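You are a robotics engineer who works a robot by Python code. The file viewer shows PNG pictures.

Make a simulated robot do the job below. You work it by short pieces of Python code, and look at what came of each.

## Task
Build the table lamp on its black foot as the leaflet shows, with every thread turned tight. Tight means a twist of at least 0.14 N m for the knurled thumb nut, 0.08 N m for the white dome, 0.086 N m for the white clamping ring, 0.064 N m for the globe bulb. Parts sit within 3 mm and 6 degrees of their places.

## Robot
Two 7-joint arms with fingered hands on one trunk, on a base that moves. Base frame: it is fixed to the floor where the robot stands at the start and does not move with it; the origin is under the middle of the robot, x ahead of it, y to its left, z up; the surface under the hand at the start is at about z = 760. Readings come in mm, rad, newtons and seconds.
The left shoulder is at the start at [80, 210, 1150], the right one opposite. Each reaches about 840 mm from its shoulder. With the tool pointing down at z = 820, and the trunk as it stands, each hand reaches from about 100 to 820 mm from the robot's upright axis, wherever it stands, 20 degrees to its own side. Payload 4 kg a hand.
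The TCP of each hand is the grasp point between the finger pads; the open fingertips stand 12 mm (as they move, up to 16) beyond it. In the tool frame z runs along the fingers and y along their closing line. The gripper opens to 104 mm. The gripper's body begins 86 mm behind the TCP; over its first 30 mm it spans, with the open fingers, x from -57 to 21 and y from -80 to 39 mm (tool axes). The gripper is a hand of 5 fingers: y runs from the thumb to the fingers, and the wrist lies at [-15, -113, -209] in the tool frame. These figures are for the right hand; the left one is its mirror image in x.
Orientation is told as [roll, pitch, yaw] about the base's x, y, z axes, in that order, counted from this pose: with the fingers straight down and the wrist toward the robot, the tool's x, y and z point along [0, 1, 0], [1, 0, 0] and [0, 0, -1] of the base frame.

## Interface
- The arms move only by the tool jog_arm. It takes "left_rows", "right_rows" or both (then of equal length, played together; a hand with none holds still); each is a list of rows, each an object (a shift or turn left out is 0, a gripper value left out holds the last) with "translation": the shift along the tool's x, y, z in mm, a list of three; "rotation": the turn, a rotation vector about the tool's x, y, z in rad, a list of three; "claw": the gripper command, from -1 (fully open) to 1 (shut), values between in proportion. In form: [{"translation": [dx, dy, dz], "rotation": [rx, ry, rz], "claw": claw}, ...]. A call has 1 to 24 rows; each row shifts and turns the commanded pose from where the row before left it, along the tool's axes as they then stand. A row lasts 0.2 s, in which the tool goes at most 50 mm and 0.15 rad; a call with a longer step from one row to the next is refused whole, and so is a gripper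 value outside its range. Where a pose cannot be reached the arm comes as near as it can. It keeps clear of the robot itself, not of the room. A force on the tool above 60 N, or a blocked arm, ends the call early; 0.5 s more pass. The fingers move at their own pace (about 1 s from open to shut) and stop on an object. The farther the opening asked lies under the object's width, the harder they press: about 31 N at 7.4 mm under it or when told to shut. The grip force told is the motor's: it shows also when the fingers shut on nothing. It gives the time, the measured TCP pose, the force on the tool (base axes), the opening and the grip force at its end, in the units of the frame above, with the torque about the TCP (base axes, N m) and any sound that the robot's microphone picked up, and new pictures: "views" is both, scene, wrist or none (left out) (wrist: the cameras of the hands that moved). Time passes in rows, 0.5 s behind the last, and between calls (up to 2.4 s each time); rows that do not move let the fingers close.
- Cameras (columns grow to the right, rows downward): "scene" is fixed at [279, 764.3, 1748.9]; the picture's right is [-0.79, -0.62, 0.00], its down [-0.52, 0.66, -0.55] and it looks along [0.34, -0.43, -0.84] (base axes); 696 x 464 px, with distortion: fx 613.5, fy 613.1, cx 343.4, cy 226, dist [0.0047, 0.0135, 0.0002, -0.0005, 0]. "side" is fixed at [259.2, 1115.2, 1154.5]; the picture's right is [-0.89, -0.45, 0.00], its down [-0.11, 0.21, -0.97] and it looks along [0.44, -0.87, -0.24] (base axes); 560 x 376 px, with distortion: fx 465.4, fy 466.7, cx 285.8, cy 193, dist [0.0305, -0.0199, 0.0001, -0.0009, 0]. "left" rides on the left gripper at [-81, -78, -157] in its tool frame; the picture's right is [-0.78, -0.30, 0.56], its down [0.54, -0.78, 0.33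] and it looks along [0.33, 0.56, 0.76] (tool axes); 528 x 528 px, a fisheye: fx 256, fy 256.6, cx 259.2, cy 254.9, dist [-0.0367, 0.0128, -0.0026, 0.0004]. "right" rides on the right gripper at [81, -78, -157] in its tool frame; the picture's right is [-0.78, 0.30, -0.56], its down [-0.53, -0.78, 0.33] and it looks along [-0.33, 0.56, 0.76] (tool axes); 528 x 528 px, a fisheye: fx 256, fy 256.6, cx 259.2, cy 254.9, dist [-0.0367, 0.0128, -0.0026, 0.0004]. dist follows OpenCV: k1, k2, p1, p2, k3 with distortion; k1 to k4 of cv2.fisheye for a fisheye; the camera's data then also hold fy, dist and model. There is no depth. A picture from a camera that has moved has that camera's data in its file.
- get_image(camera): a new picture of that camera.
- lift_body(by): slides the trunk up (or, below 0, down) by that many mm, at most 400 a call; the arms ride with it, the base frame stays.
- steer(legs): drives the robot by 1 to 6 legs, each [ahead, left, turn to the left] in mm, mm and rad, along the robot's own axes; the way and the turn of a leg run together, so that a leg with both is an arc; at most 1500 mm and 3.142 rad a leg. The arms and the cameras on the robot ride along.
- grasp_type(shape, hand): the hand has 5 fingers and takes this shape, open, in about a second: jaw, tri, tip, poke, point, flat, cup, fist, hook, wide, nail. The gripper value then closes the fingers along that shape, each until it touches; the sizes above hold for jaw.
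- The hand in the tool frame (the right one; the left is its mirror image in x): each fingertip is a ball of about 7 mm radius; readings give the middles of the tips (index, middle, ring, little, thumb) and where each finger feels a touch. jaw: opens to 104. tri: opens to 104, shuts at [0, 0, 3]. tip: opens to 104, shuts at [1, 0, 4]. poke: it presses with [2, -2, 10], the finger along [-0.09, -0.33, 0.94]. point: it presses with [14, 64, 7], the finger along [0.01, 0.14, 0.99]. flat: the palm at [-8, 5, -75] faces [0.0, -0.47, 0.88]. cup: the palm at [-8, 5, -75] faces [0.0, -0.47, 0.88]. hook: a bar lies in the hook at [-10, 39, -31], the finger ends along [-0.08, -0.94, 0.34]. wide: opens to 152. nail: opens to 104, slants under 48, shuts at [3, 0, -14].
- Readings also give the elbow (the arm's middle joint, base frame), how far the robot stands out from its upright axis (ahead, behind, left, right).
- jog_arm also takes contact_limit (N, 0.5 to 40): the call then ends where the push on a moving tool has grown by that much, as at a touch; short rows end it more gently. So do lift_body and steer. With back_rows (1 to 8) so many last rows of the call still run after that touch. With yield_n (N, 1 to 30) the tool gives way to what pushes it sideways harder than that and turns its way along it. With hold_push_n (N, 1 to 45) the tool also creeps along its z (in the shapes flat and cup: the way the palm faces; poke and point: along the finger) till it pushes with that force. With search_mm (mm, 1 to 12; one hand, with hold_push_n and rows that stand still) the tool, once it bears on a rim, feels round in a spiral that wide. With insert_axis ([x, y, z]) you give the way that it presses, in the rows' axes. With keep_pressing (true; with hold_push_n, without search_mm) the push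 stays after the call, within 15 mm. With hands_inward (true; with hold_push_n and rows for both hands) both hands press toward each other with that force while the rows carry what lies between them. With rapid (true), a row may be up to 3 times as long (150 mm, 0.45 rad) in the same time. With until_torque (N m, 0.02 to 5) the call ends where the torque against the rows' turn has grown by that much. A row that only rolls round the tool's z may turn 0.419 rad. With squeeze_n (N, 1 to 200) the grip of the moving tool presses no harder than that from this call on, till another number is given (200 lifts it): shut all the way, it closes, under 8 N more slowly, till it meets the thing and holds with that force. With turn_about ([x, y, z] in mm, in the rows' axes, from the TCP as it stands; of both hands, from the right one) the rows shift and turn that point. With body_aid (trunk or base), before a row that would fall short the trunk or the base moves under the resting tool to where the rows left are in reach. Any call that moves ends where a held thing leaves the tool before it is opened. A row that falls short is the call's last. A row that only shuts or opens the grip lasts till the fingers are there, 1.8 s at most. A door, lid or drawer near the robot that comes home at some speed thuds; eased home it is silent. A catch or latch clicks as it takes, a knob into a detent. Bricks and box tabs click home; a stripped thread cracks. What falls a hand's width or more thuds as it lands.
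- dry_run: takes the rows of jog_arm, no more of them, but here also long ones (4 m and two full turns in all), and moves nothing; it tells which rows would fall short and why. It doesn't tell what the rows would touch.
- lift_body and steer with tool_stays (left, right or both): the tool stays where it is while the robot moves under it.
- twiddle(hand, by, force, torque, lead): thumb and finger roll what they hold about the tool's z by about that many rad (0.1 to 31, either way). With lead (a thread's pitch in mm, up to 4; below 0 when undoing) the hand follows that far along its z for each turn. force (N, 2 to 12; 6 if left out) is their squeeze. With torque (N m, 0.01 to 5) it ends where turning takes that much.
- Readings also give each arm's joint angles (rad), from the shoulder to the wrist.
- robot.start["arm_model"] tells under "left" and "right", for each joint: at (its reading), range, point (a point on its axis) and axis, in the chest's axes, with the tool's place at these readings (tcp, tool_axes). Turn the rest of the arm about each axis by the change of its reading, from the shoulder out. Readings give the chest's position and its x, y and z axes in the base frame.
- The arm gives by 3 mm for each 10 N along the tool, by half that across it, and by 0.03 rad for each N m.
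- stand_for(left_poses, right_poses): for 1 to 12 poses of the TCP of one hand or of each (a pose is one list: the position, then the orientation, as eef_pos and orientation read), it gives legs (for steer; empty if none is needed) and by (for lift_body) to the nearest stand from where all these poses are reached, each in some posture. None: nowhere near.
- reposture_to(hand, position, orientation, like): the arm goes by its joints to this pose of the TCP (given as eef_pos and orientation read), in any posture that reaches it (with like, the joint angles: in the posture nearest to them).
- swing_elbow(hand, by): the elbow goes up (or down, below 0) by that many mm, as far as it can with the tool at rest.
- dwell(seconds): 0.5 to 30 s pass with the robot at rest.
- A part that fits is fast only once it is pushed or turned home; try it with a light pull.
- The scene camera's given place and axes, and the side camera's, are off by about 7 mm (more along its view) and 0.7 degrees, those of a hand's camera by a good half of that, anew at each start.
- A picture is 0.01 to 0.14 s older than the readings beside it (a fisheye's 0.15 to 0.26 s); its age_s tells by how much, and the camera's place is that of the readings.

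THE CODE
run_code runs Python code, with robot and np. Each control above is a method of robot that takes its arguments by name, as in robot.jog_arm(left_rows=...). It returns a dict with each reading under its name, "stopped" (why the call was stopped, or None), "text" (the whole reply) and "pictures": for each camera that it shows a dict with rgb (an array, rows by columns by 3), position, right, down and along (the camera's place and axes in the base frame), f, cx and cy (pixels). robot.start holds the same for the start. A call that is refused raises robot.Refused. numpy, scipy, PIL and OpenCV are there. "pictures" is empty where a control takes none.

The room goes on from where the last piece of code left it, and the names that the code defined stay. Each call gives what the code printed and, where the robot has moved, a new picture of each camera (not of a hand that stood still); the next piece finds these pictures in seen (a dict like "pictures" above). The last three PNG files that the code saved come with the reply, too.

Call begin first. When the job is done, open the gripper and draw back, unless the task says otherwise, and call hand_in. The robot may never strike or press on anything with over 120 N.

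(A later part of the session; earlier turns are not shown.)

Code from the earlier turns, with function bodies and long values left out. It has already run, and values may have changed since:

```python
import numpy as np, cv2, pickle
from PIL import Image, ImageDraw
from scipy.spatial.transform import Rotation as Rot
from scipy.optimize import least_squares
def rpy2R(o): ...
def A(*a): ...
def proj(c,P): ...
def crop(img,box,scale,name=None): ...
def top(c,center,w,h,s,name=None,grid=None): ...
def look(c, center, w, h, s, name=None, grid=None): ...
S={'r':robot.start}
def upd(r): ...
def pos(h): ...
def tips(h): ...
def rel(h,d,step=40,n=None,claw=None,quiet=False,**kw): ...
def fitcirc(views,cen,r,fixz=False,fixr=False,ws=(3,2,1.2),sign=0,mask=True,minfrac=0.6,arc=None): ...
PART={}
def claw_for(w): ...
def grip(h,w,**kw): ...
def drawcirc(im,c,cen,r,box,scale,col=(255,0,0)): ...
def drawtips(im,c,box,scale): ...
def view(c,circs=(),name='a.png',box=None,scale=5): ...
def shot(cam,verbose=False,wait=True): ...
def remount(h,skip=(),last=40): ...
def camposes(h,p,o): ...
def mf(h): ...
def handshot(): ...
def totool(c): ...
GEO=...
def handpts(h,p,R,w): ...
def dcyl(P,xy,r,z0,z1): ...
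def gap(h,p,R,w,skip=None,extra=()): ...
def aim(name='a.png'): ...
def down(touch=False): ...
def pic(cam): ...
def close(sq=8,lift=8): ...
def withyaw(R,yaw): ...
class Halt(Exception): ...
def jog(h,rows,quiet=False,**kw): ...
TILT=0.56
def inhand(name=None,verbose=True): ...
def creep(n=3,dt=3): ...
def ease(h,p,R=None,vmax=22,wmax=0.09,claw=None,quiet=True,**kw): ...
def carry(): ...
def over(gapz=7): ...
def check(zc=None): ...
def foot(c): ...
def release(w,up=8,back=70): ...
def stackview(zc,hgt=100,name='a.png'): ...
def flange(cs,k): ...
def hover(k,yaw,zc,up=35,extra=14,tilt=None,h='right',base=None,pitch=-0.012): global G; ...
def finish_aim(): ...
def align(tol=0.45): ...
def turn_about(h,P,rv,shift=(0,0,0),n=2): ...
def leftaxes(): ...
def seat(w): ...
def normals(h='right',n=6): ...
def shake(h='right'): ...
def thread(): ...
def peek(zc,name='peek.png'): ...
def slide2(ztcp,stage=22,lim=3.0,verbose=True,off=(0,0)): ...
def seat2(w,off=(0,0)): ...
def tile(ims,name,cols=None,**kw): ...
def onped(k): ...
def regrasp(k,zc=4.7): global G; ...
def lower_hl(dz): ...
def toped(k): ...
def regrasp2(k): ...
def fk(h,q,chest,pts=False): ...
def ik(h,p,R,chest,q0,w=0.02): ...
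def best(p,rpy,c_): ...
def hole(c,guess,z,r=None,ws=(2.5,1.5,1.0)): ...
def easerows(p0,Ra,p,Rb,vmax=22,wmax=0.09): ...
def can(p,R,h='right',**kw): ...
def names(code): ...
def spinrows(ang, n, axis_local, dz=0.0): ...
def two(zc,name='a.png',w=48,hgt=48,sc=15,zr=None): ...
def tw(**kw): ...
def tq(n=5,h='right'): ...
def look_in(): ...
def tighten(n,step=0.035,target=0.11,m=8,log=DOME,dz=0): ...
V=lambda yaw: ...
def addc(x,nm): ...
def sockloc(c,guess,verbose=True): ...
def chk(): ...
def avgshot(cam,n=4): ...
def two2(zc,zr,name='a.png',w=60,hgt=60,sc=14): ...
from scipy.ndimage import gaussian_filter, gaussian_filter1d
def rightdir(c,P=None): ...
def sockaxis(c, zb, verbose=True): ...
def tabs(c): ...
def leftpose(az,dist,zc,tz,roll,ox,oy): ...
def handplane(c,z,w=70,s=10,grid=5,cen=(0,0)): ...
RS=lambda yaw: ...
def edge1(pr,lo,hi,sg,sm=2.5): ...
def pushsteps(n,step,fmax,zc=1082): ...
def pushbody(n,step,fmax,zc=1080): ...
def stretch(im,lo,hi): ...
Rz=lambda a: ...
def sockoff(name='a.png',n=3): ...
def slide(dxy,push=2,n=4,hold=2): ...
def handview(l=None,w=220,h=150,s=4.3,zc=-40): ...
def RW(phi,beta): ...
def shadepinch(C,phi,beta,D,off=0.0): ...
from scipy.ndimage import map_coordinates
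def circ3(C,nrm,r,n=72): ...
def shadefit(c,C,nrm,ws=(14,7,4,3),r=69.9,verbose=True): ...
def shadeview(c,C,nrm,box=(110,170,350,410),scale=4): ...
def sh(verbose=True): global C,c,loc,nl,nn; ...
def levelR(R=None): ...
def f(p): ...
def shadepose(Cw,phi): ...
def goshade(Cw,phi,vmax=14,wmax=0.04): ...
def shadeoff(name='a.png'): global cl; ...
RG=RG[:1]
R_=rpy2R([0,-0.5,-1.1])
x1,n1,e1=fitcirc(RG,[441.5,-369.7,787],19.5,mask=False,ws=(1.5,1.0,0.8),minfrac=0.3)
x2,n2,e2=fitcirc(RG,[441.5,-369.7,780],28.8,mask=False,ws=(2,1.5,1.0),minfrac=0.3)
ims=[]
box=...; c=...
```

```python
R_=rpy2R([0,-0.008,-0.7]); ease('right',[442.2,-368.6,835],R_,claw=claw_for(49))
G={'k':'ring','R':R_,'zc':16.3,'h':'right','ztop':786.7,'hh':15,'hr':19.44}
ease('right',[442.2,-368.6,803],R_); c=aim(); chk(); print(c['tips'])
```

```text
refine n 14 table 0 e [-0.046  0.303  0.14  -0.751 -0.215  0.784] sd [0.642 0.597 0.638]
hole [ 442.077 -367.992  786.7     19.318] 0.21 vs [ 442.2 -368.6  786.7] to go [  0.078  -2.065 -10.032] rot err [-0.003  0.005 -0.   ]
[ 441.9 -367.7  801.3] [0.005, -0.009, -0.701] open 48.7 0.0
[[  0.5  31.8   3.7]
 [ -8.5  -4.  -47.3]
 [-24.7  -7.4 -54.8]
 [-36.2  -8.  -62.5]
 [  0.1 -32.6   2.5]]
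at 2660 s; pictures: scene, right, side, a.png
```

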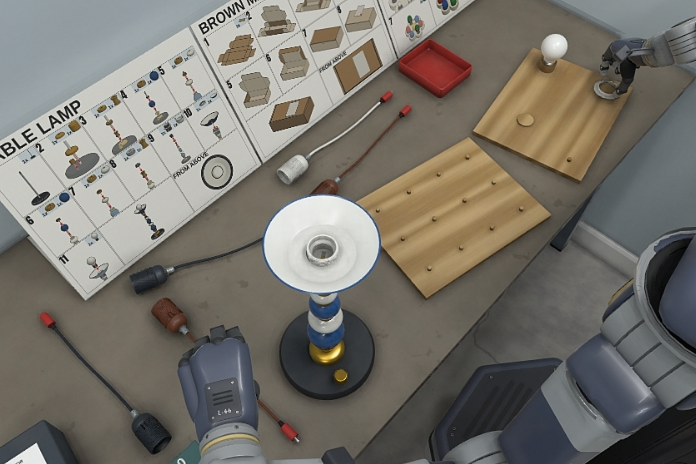

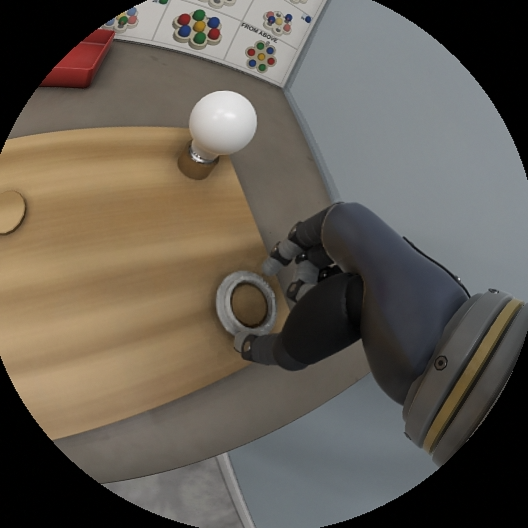

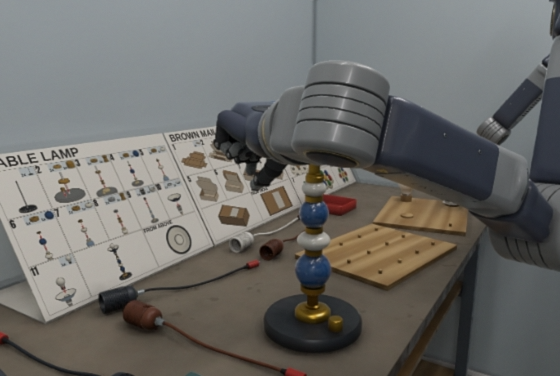

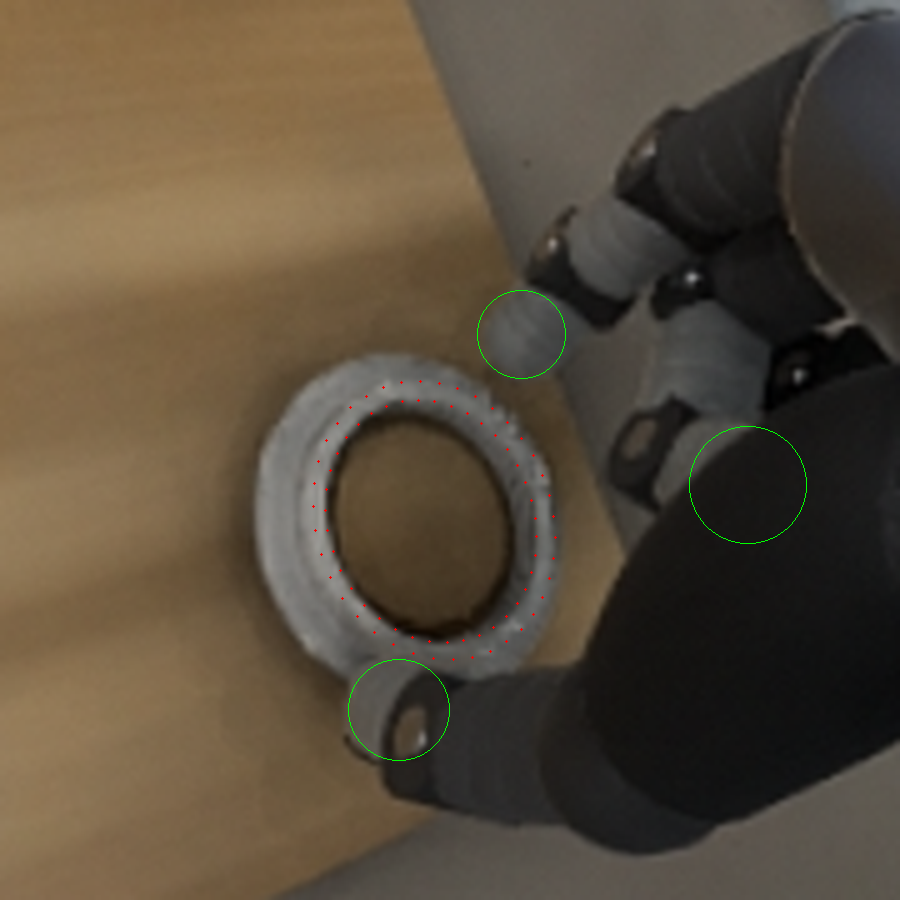

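```python
d=G['d']; rel('right',[d[0],d[1],-4],step=2,quiet=True); c=aim(); d=G['d']
f0=mf('right')
rel('right',[d[0],d[1],0],n=1,quiet=True)
r=rel('right',[0,0,d[2]-3],step=0.6,contact_limit=1.5); print(pos('right'),mf('right')-f0,S['r'].get('right_touch'))
c=aim(); print(c['tp'])
```

```text
refine n 13 table 0 e [ 0.571  0.575  0.61  -0.459 -1.085  1.742] sd [0.652 0.599 0.638]
hole [ 441.629 -368.084  786.7     19.403] 0.14 vs [ 442.2 -368.6  786.7] to go [-0.115  0.074 -6.265] rot err [-0.002  0.005 -0.001]
right t 2666.0 pos [441.9, -367.3, 791.1] rpy [0.005, -0.009, -0.701] F [0.4, -0.3, 0.5] T [0.0, -0.02, 0.01] open 48.8 grip 0.1 stop stopped in row 16 (right hand): the force on the tool changed by as much as was asked; the commanded pose now lies on the row's line, as far along as the tool got
    {'right_touch': [[0.2, 28.5, 10.3], None, None, None, [0.7, -27.7, 9.5]], "right joints allow a turn about the tool's z of": [2.793, -1.92], 'stopped in row 16 (right hand)': "the force on the tool changed by as much as was asked; the commanded pose now lies on the row's line, as far along as the tool got"}
[ 441.9 -367.3  791.1] [0.28 0.14 0.29] [[-0.1, 28.4, 9.9], None, None, None, [-1.0, -27.8, 9.2]]
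refine n 13 table 0 e [ 0.133  0.71  -0.183  0.583  0.384  1.224] sd [0.654 0.598 0.635]
hole [ 442.076 -367.865  786.7     19.368] 0.19 vs [ 442.2 -368.6  786.7] to go [-0.015 -0.572  0.649] rot err [-0.001  0.005 -0.001]
[ 442.057 -367.28   790.551]
at 2667 s; pictures: scene, right, side, a.png
```

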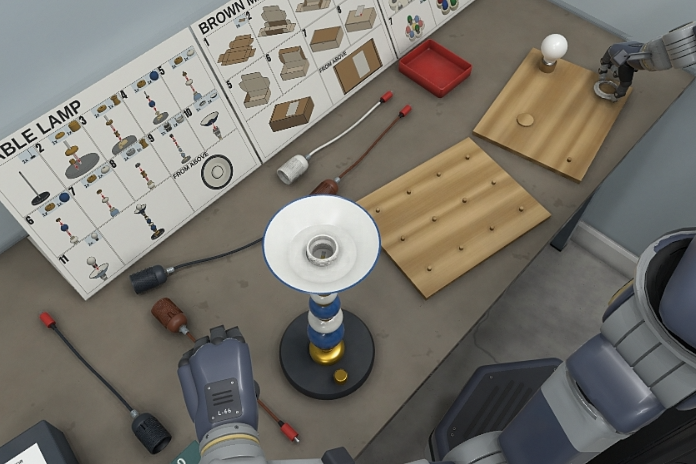

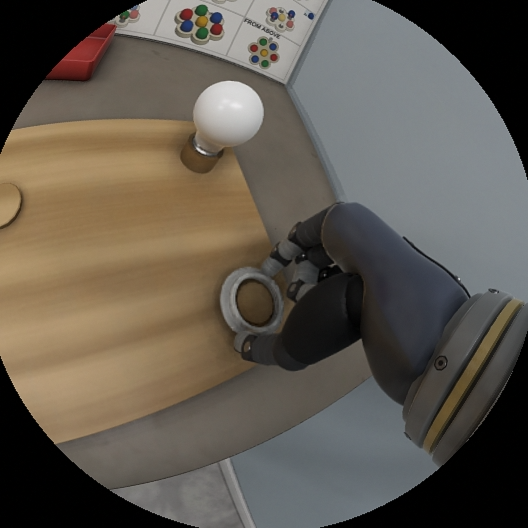

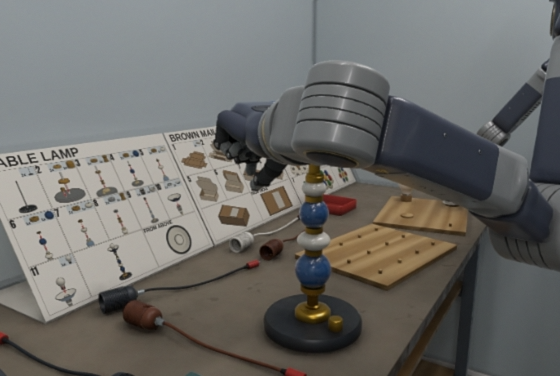

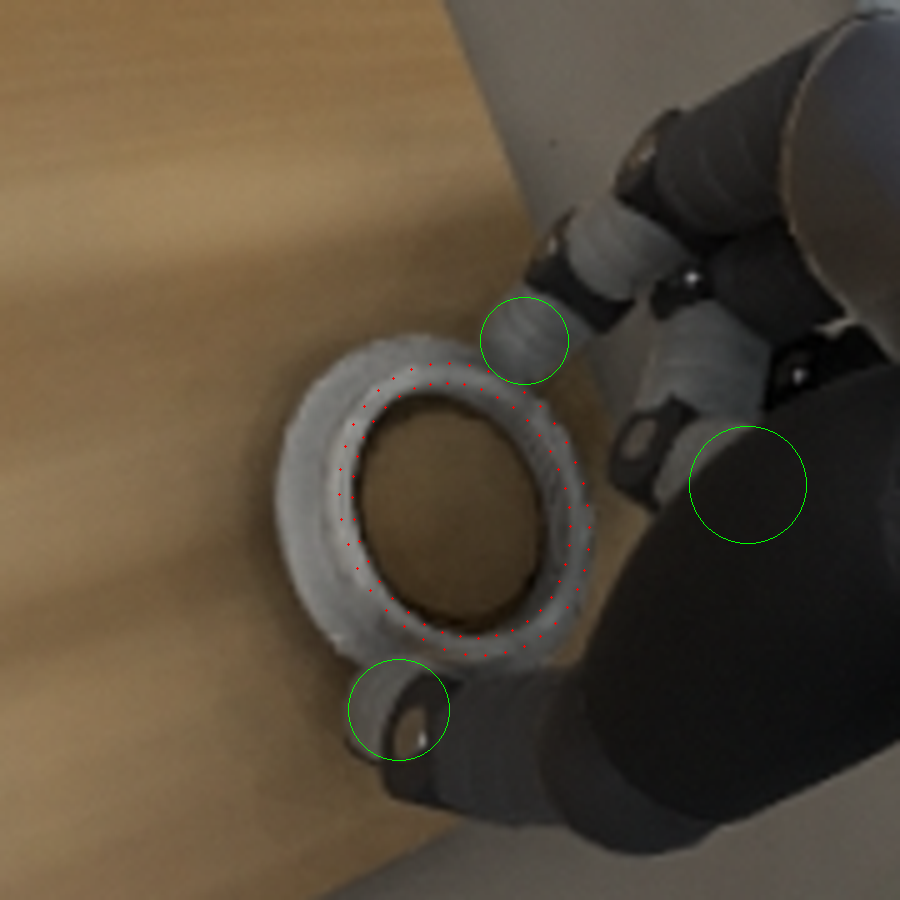

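```python
r=jog('right',[{'claw':1},{},{}],squeeze_n=7,hold_push_n=2)
print(mf('right')-f0,S['r'].get('right_touch'),S['r']['right_opening'],S['r']['right_gripper_force'])
c=shot('right'); x,e=hole(c,PART['ring'],786.7); print(x,e,c['tp'],c['tR'].T@(x[:3]-c['tp']),c['tips'][[0,4]])
view(c,[(x[:3],x[3])],'a.png')
```

```text
right t 2668.4 pos [441.5, -369.0, 790.8] rpy [0.005, -0.009, -0.701] F [1.2, -0.2, 2.6] T [0.01, 0.02, -0.01] open 39.4 grip 7.1 stop None
    {'left_mean force': [-0.17, 0.01, -0.1], 'right_mean force': [0.49, -0.2, 3.23], 'right_touch': [[-0.2, 22.5, 5.0], None, None, None, [0.2, -23.4, 5.6]], "right joints allow a turn about the tool's z of": [2.793, -1.92]}
[ 0.48 -0.03  3.01] [[-0.4, 22.5, 4.9], None, None, None, [0.4, -23.4, 6.1]] 39.9 7.0
[ 440.77  -367.723  786.7     19.568] 0.1255236683061458 [ 441.063 -367.535  791.565] [-0.353 -0.147  4.862] [[  0.1  25.9   4.5]
 [ -0.3 -28.8   3.4]]
at 2669 s; pictures: scene, right, side, a.png
```

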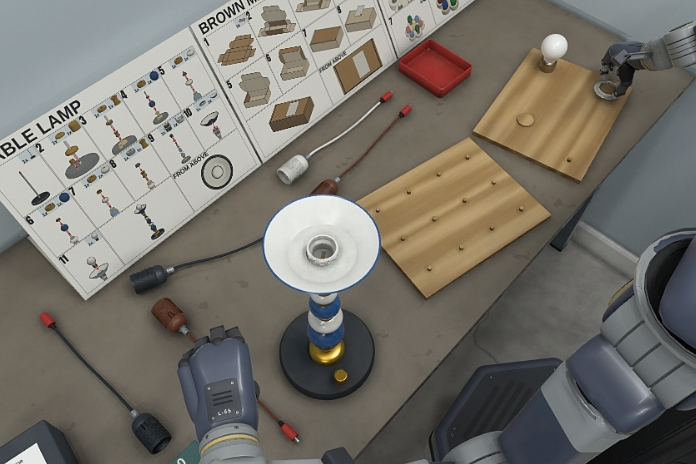

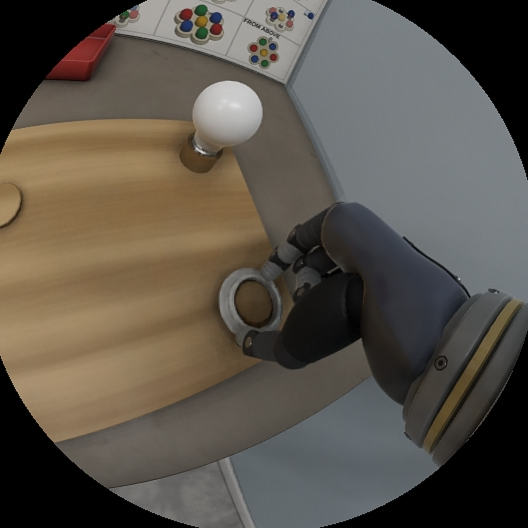

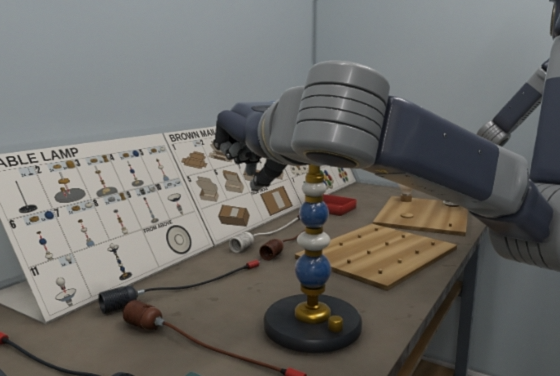

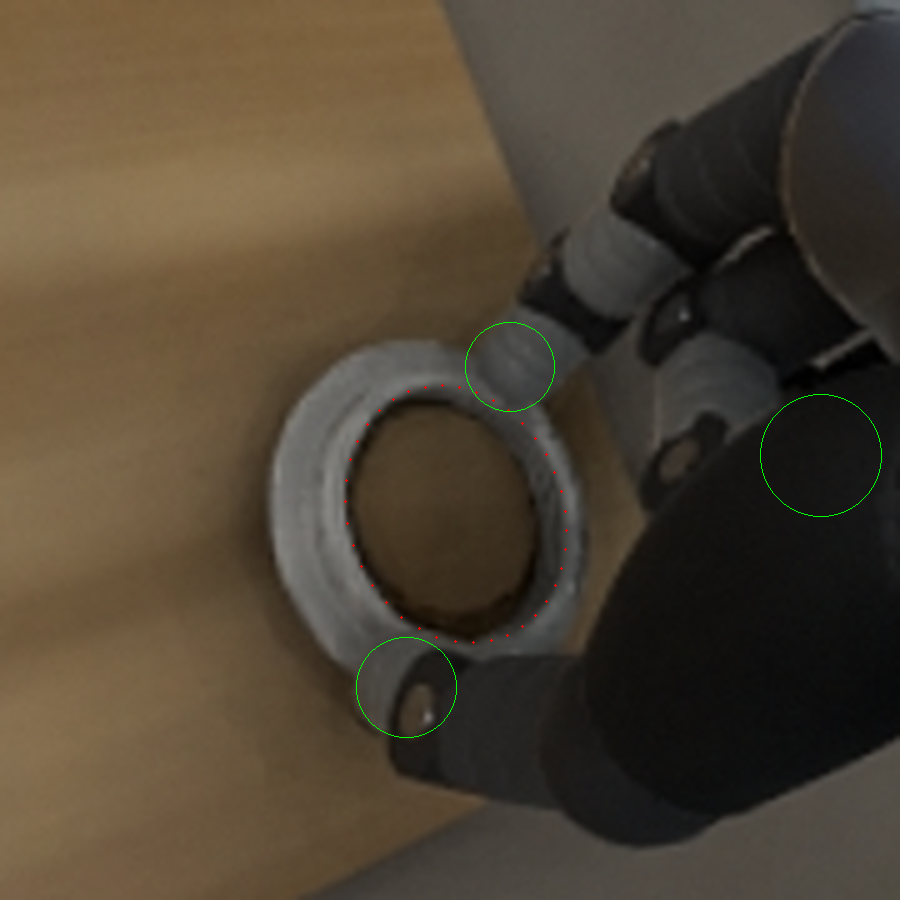

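```python
def ringloc(c=None,name=None,guess=A(-0.35,-0.15,4.9)):
    c=c or avgshot('right',3)
    # fit inner top circle (r 19.44) with free centre height, plane level
    g=c['tp']+c['tR']@guess
    x,n,e=fitcirc([c],g,19.44,fixr=True,mask=False,ws=(2,1.2,0.9),minfrac=0.3)
    x2,n2,e2=fitcirc([c],g-A(0,0,6.5),28.65,fixr=True,mask=True,ws=(2,1.2,0.9),minfrac=0.3)
    l1=c['tR'].T@(x[:3]-c['tp']); l2=c['tR'].T@(x2[:3]-c['tp']) if x2 is not None else None
    print('ring top local',l1.round(2),round(e,2),'flange',None if l2 is None else l2.round(2),'open',S['r']['right_opening'],S['r']['right_gripper_force'],S['r'].get('right_touch'))
    return view(c,[(x[:3],x[3])]+([(x2[:3],x2[3])] if x2 is not None else []),name,box=(200,245,310,365),scale=8)
i0=ringloc()
rel('right',[0,0,4.5],step=1.5,quiet=True); print(mf('right')-f0); i1=ringloc()
upd(robot.dwell(seconds=15)); i2=ringloc()
tile([i1,i2],'a.png')
```

```text
ring top local [ 0.12 -0.64  3.9 ] 0.18 flange [-0.41 -0.29 10.24] open 39.9 7.1 [[0.1, 22.1, 5.4], None, None, None, [0.0, -23.7, 5.7]]
[ 0.48  0.33 -0.33]
ring top local [-0.47 -0.99  5.35] 0.19 flange [-0.34 -1.25 10.24] open 39.4 6.7 [[0.5, 22.0, 5.5], None, None, None, [0.1, -23.8, 5.5]]
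ring top local [ 0.07 -1.81  4.18] 0.17 flange [ 0.2  -2.23  8.42] open 39.3 7.0 [[0.5, 22.0, 5.4], None, None, None, [-1.4, -23.9, 5.9]]
at 2687 s; pictures: scene, right, side, a.png
```

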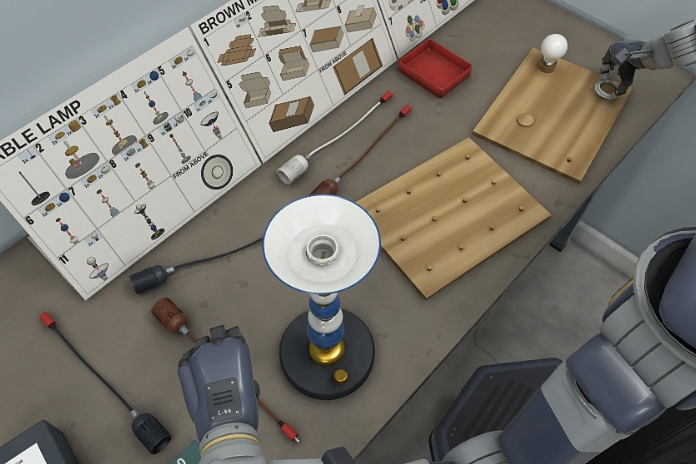

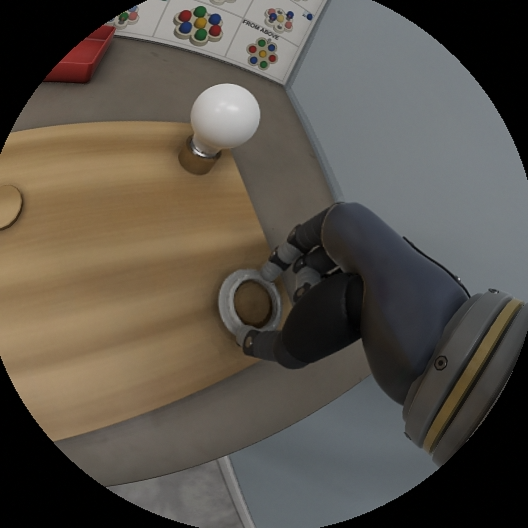

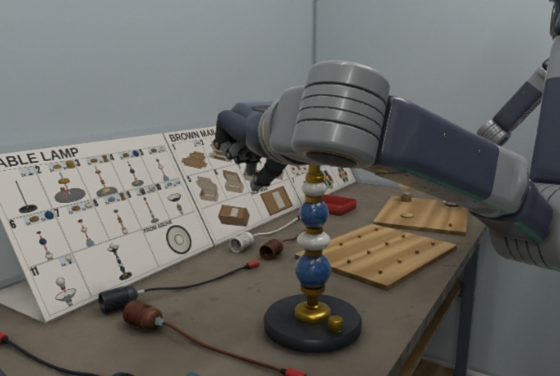

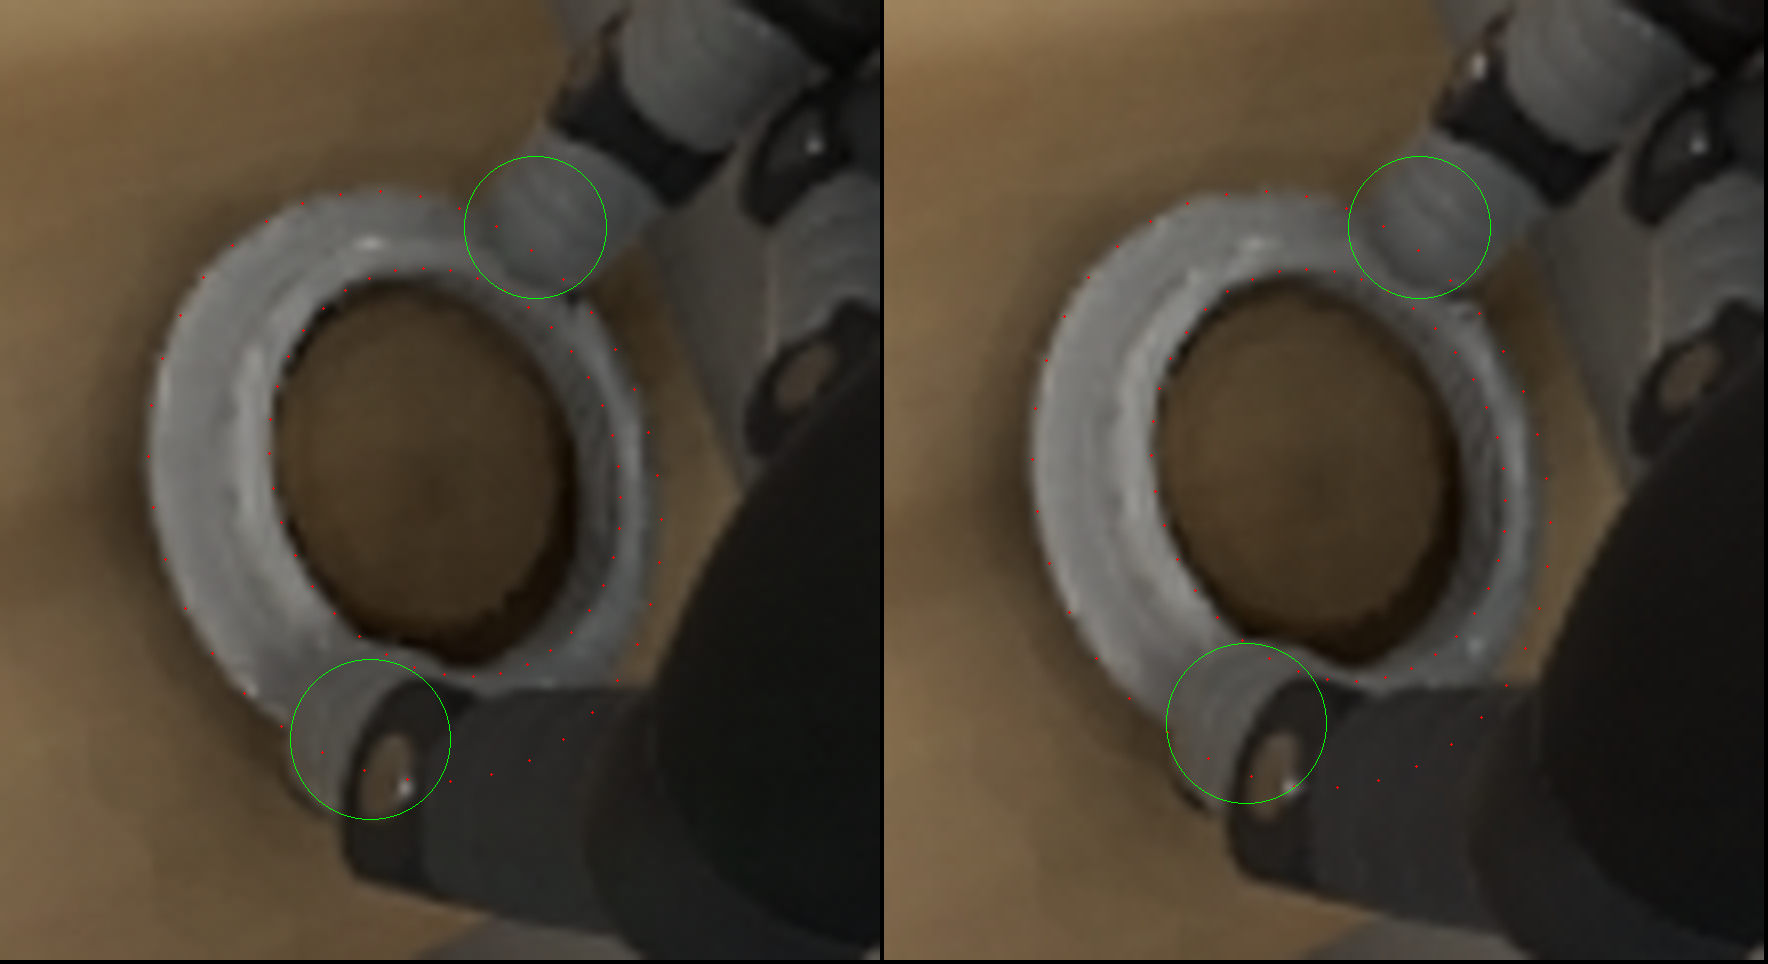

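```python
def touchavg(n=8,h='right'):
    T_=[];O_=[]
    for i in range(n):
        r=upd(robot.dwell(seconds=0.5)); t_=r.get(h+'_touch'); O_.append(r[h+'_opening'])
        if t_ and t_[0] and t_[4]: T_.append([t_[0],t_[4]])
    print('touch',np.mean(T_,0).round(2).tolist() if T_ else None,len(T_),'open',np.mean(O_).round(2))
touchavg(); ca=avgshot('right',4)
rel('right',[0,0,4],step=1.5,quiet=True); shake(); upd(robot.dwell(seconds=30)); touchavg(); cb=avgshot('right',4)
box=(200,245,310,365)
dif=np.clip(128+3*(cb['rgb'].astype(float)-ca['rgb']),0,255).astype(np.uint8)
tile([crop(ca,box,5),crop(cb,box,5),Image.fromarray(dif[box[1]:box[3],box[0]:box[2]]).resize((550,600),Image.BICUBIC)],'a.png')
```

```text
touch [[-0.2, 21.91, 5.81], [-1.02, -23.76, 5.95]] 8 open 39.3
right t 2694.3 pos [441.3, -368.5, 802.3] rpy [0.005, -0.009, -0.701] F [0.4, -0.2, -0.1] T [0.05, 0.02, -0.03] open 17.7 grip 0.1 stop stopped in row 6 (right hand): the held thing left the tool; the commanded pose is now the measured one
    {"right joints allow a turn about the tool's z of": [2.793, -1.92], 'stopped in row 6 (right hand)': 'the held thing left the tool; the commanded pose is now the measured one'}
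Traceback (most recent call last):
  File "code305", line 8, in <module>
    rel('right',[0,0,4],step=1.5,quiet=True); shake(); upd(robot.dwell(seconds=30)); touchavg(); cb=avgshot('right',4)
                                              ~~~~~^^
  File "code81", line 12, in shake
    jog(h,rows,quiet=True)
    ~~~^^^^^^^^^^^^^^^^^^^
  File "code60", line 7, in jog
    if short or (r['stopped'] and not any(k in kw for k in('contact_limit','until_torque','search_mm'))) or 'left the tool' in str(r['stopped']): raise Halt(str(r['stopped']))
                                                                                                                                                  ^^^^^^^^^^^^^^^^^^^^^^^^^^^^^
Halt: stopped in row 6 (right hand): the held thing left the tool; the commanded pose is now the measured one
at 2694 s; pictures: scene, right, side
```

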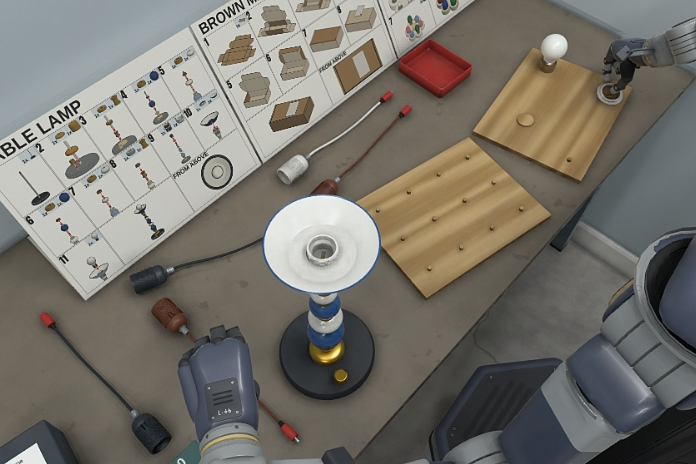

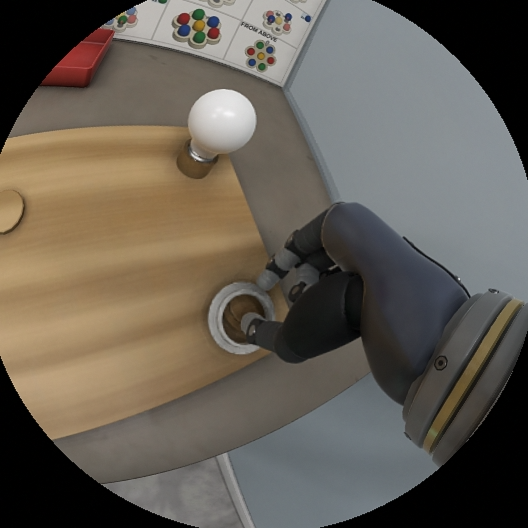

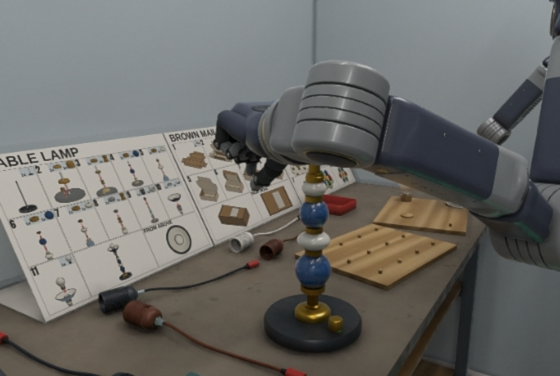

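```python
rel('right',[0,0,22],step=6,quiet=True); grip('right',80,quiet=True)
c1=avgshot('right',4)
ease('right',[360,-268,826],V(-1.1),vmax=25); rel('right',[0,0,-23],step=8,quiet=True); c2=avgshot('right',5)
tile([top(c1,A(435,-369,785),90,90,10,grid=10),look(c2,A(435,-369,780),90,90,10)],'a.png')
```

```text
at 2702 s; pictures: scene, right, side, a.png
```

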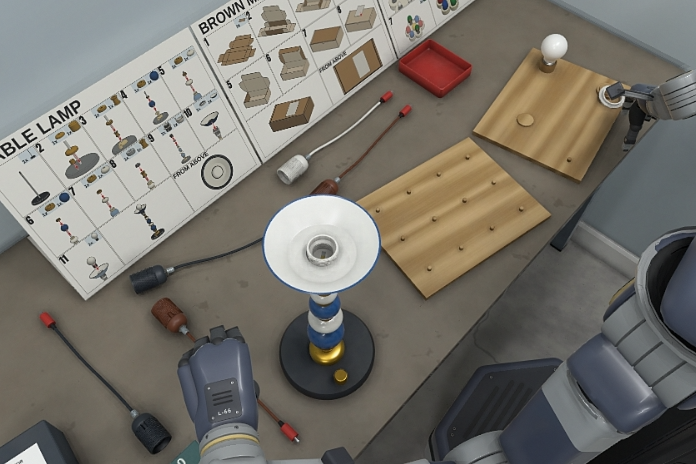

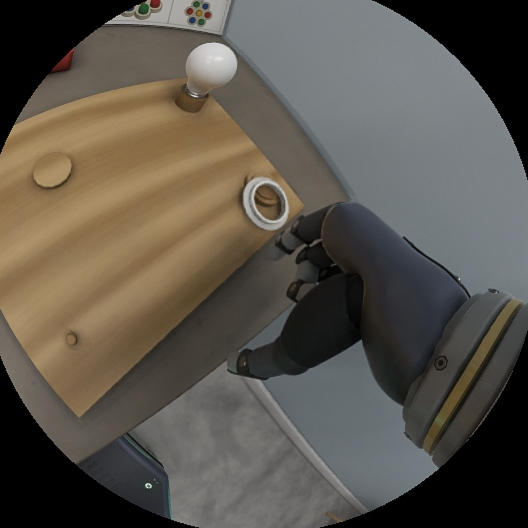

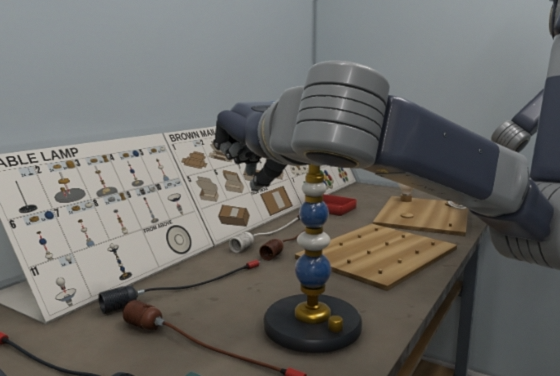

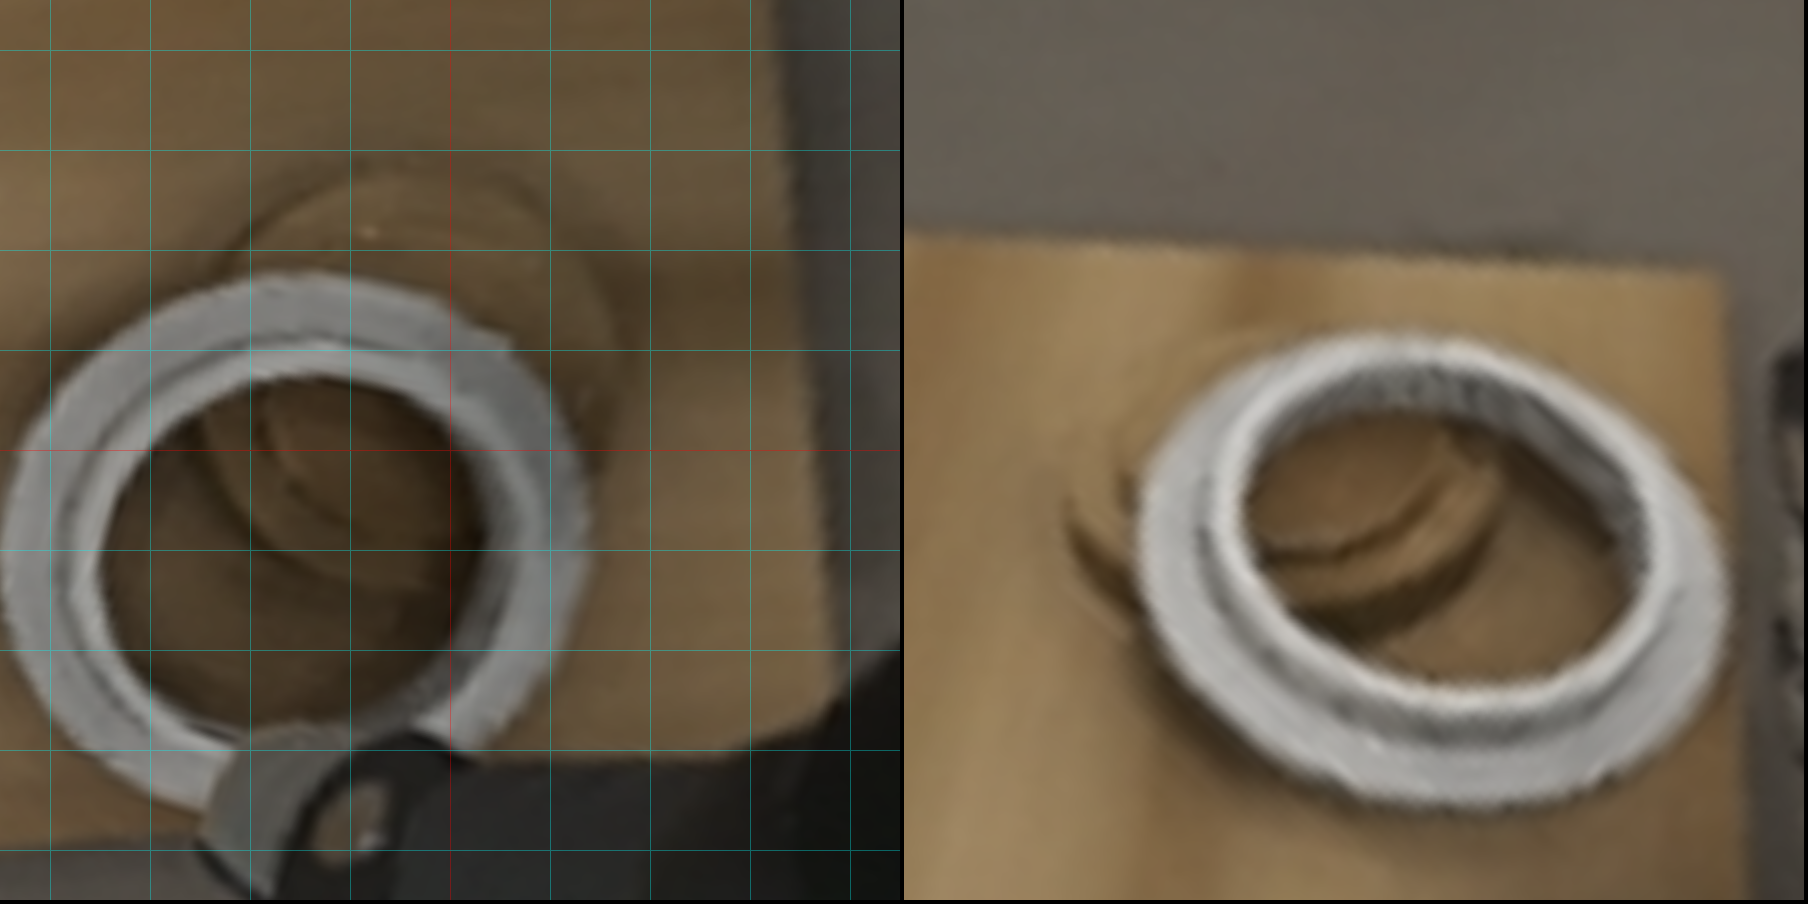

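```python
def ringfit(views,C,nrm,ws=(5,3,2,1.5),verbose=True,maskf=None):
    # C: centre of collar top. Uses the flange silhouette and the collar's inner top edge
    x=np.r_[C,nrm[0]/nrm[2],nrm[1]/nrm[2]]
    def curves(p):
        n=A(p[3],p[4],1.); n/=np.linalg.norm(n)
        return [circ3(p[:3],n,19.44,72),circ3(p[:3]-n*6.5,n,28.65,96)]
    for w in ws:
        D_=[]
        for c in views:
            im=gaussian_filter(c['rgb'].astype(float)[...,2],0.5)
            for k,P in enumerate(curves(x)):
                U=proj(c,P); Tn=np.roll(U,-1,0)-np.roll(U,1,0); N=np.c_[Tn[:,1],-Tn[:,0]]; N/=np.linalg.norm(N,axis=1)[:,None]
                N*=np.sign(((U-U.mean(0))*N).sum(1))[:,None]
                s=np.arange(-w,w+0.01,0.25); Q=U[:,None]+s[None,:,None]*N[:,None]; v=map_coordinates(im,[Q[...,1],Q[...,0]],order=1,mode='nearest')
                g=np.gradient(v,axis=1)*(1 if k==0 else -1); pk=g.max(1); ok=(pk>2.5)&(g.argmax(1)>0)&(g.argmax(1)<len(s)-1)
                wv=np.maximum(g-0.7*pk[:,None],0); off=(wv@s)/np.maximum(wv.sum(1),1e-6); D_.append((c,k,U+off[:,None]*N,N,ok))
        def f(p):
            cs=curves(p); return np.concatenate([((proj(c,cs[k])-E)*N).sum(1)[ok] for c,k,E,N,ok in D_])
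        o=least_squares(f,x,loss='cauchy',f_scale=0.3,x_scale=[1,1,1,.02,.02]); x=o.x
    n=A(x[3],x[4],1.); n/=np.linalg.norm(n)
    if verbose: print('ring top',x[:3].round(2),'tilt deg',np.degrees(np.arcsin(n[:2])).round(1),'n',len(o.fun),'e',np.median(np.abs(o.fun)).round(2))
    return x[:3],n
def ringview(c,C,n,half=45,scale=9):
    from PIL import ImageDraw
    u=proj(c,C[None])[0]; box=(int(u[0])-half,int(u[1])-half,int(u[0])+half,int(u[1])+half)
    im=Image.fromarray(c['rgb'][box[1]:box[3],box[0]:box[2]]).resize((2*half*scale,2*half*scale),Image.BICUBIC); d=ImageDraw.Draw(im)
    for P in (circ3(C,n,19.44,30),circ3(C-n*6.5,n,28.65,40)):
        for u in (proj(c,P)+0.5-A(box[0],box[1]))*scale: d.ellipse([u[0]-1.5,u[1]-1.5,u[0]+1.5,u[1]+1.5],fill=(255,0,0))
    return im
print('check on old views'); ringfit(RG,A(442,-368.5,786.7),A(0,0,1.))
RC,RN=ringfit([c1,c2],A(423.5,-354,785),A(-0.14,0.14,1.),ws=(7,5,3,2,1.5))
tile([ringview(c1,RC,RN),ringview(c2,RC,RN)],'a.png')
```

```text
check on old views
ring top [ 442.29 -368.98  786.53] tilt deg [-0.4 -0.4] n 319 e 0.22
ring top [ 423.4  -354.52  785.02] tilt deg [-11.1   9.1] n 311 e 0.22
at 2702 s; pictures: a.png
```

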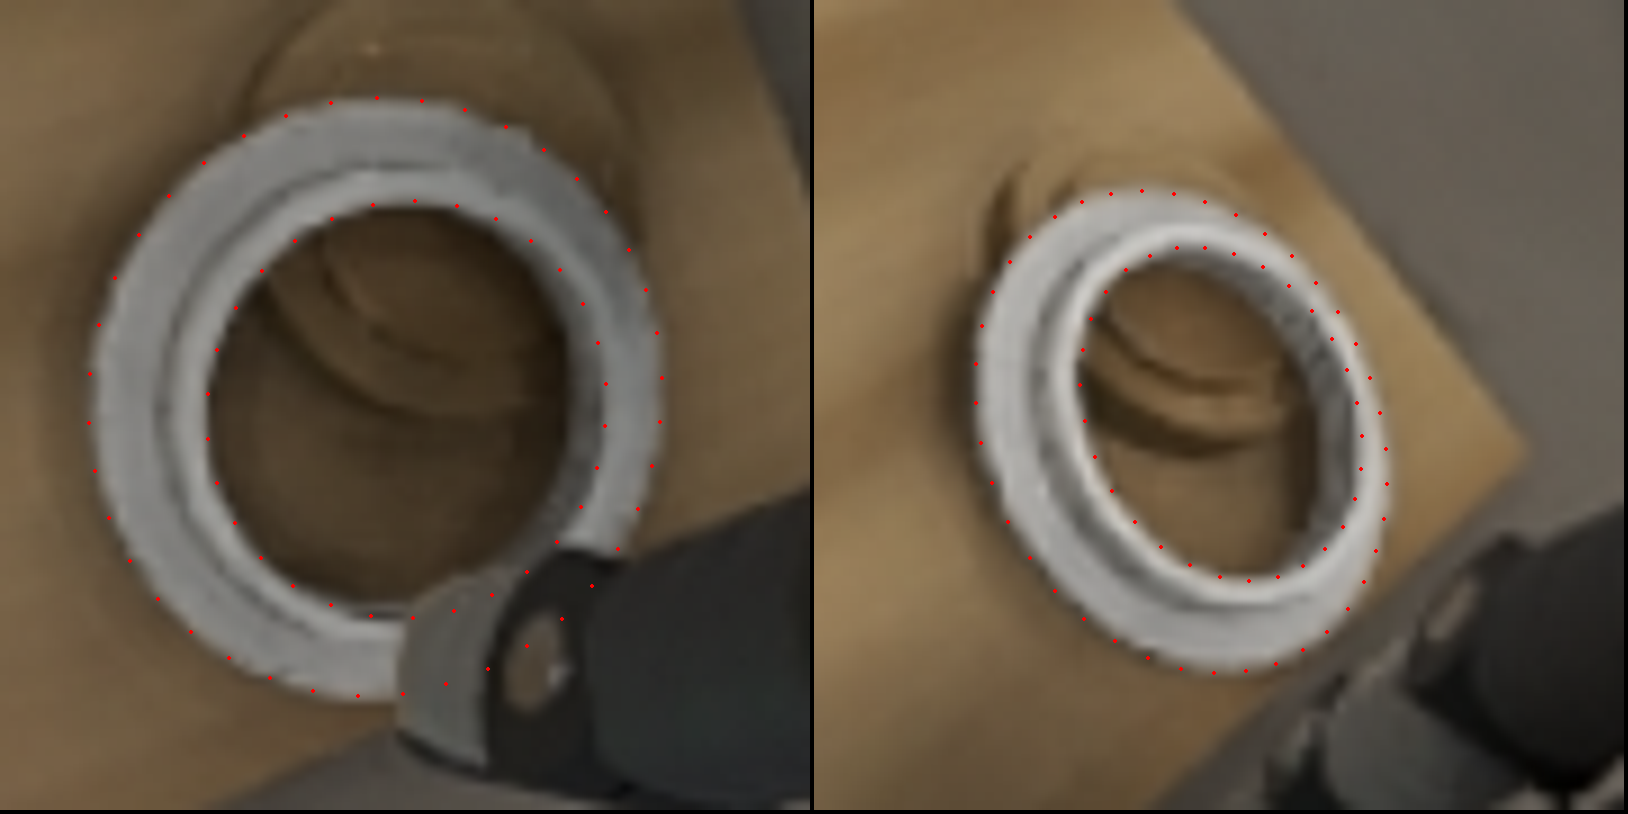

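```python
rel('right',[0,0,45],step=10,quiet=True)
r=upd(robot.grasp_type(shape='nail',hand='right')); ims=[]
for w in (62,52,48,44,38):
    r=grip('right',w,quiet=True,squeeze_n=5); c=avgshot('right',3); print(w,S['r']['right_opening'],c['tips'][[0,4]].tolist())
    im=crop(c,(215,225,325,380),4); drawtips(im,c,(215,225,325,380),4); ims.append(im)
tile(ims,'a.png',cols=5)
```

```text
62 61.8 [[0.5, 38.0, -3.4], [-0.4, -38.2, -4.1]]
52 52.2 [[-0.4, 33.2, -11.1], [0.5, -34.2, -11.0]]
48 48.5 [[1.3, 31.0, -14.1], [0.8, -32.0, -14.1]]
44 44.2 [[1.2, 28.9, -14.0], [1.3, -30.6, -14.8]]
38 37.4 [[2.1, 25.4, -13.7], [1.8, -26.4, -16.0]]
at 2712 s; pictures: scene, right, side, a.png
```

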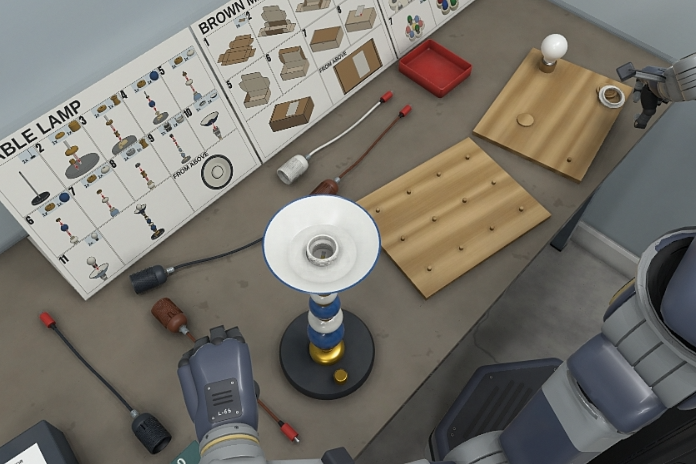

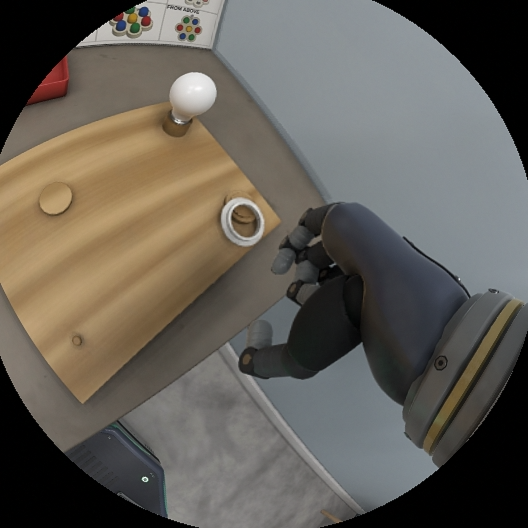

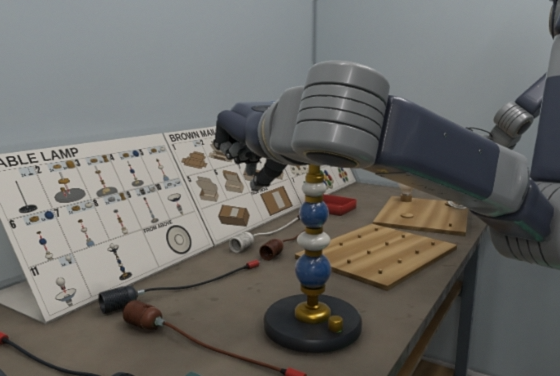

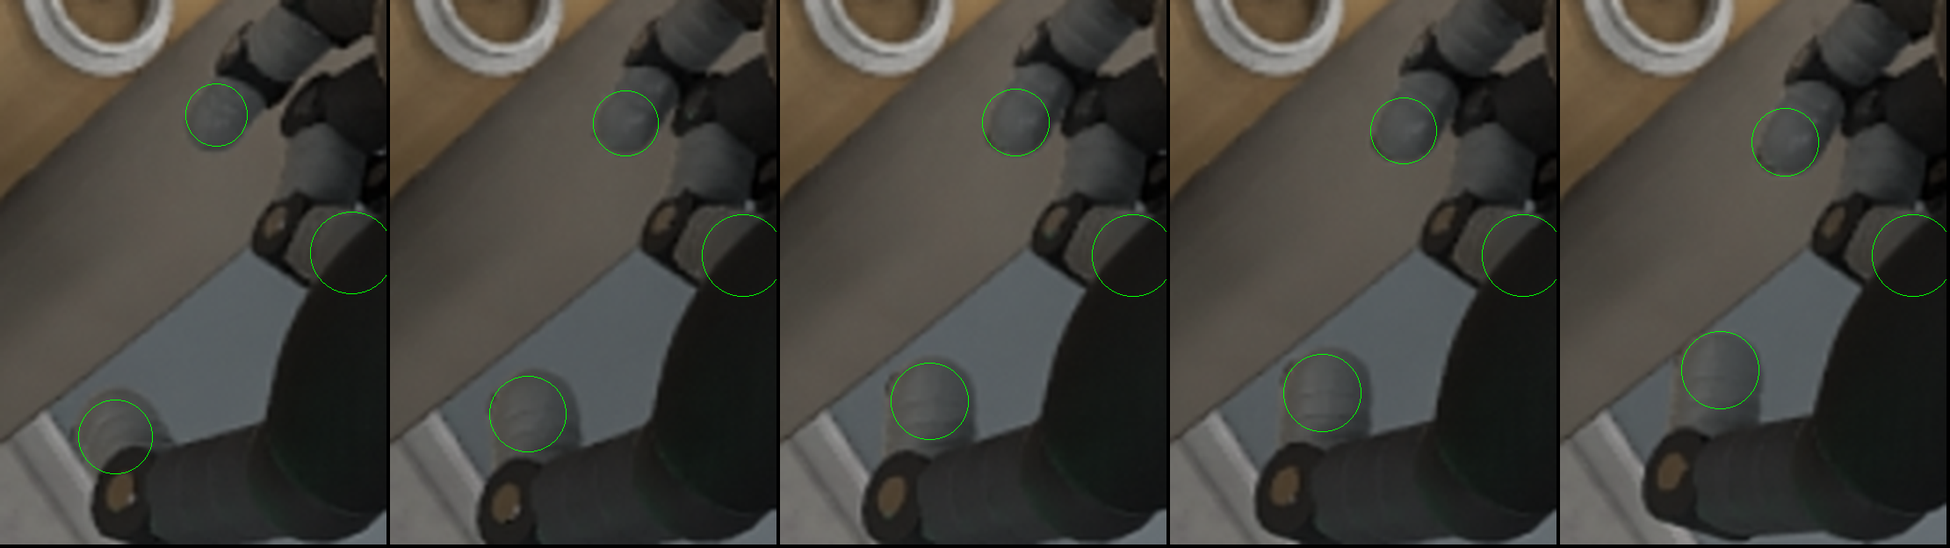

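```python
r=upd(robot.grasp_type(shape='tip',hand='right'))
def Rn(n,yaw,rx=0.0):
    # tool z along -n, with heading yaw
    a=np.cross(A(0,0,1.),n); s=np.linalg.norm(a); Q=Rot.from_rotvec(a/s*np.arcsin(s)).as_matrix() if s>1e-9 else np.eye(3)
    return Q@V(yaw)@Rot.from_rotvec([rx,0,0]).as_matrix()
R_=Rn(RN,-0.7); p_=RC+RN*32
print(can(p_,R_))
ease('right',p_+A(0,0,15),R_,claw=claw_for(49)); ease('right',RC+RN*18,R_)
def ringaim(C,n,dz,name='a.png'):
    c=avgshot('right',3); C2,n2=ringfit([c],C,n,ws=(3,2,1.5))
    # single view: keep the known height, slide along the ray
    d=C2-c['position']; C3=c['position']+d*(C[2]-c['position'][2])/d[2]
    go_=C3+n*dz-c['tp']; print('at known height',C3.round(2),'to go',go_.round(2),'local',(c['tR'].T@go_).round(2),'tool z',(-c['tR'][:,2]).round(3),'n',n.round(3))
    im=ringview(c,C2,n2,half=55,scale=8); im.save(name); return go_
d=ringaim(RC,RN,4.3)
```

```text
every row is in reach
ring top [ 423.5  -354.83  784.68] tilt deg [-11.2   9.6] n 150 e 0.24
at known height [ 423.41 -354.5   785.02] to go [  2.87  -4.79 -13.1 ] local [-1.93  1.8  13.99] tool z [-0.198  0.156  0.968] n [-0.192  0.158  0.969]
at 2717 s; pictures: scene, right, side, a.png
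```

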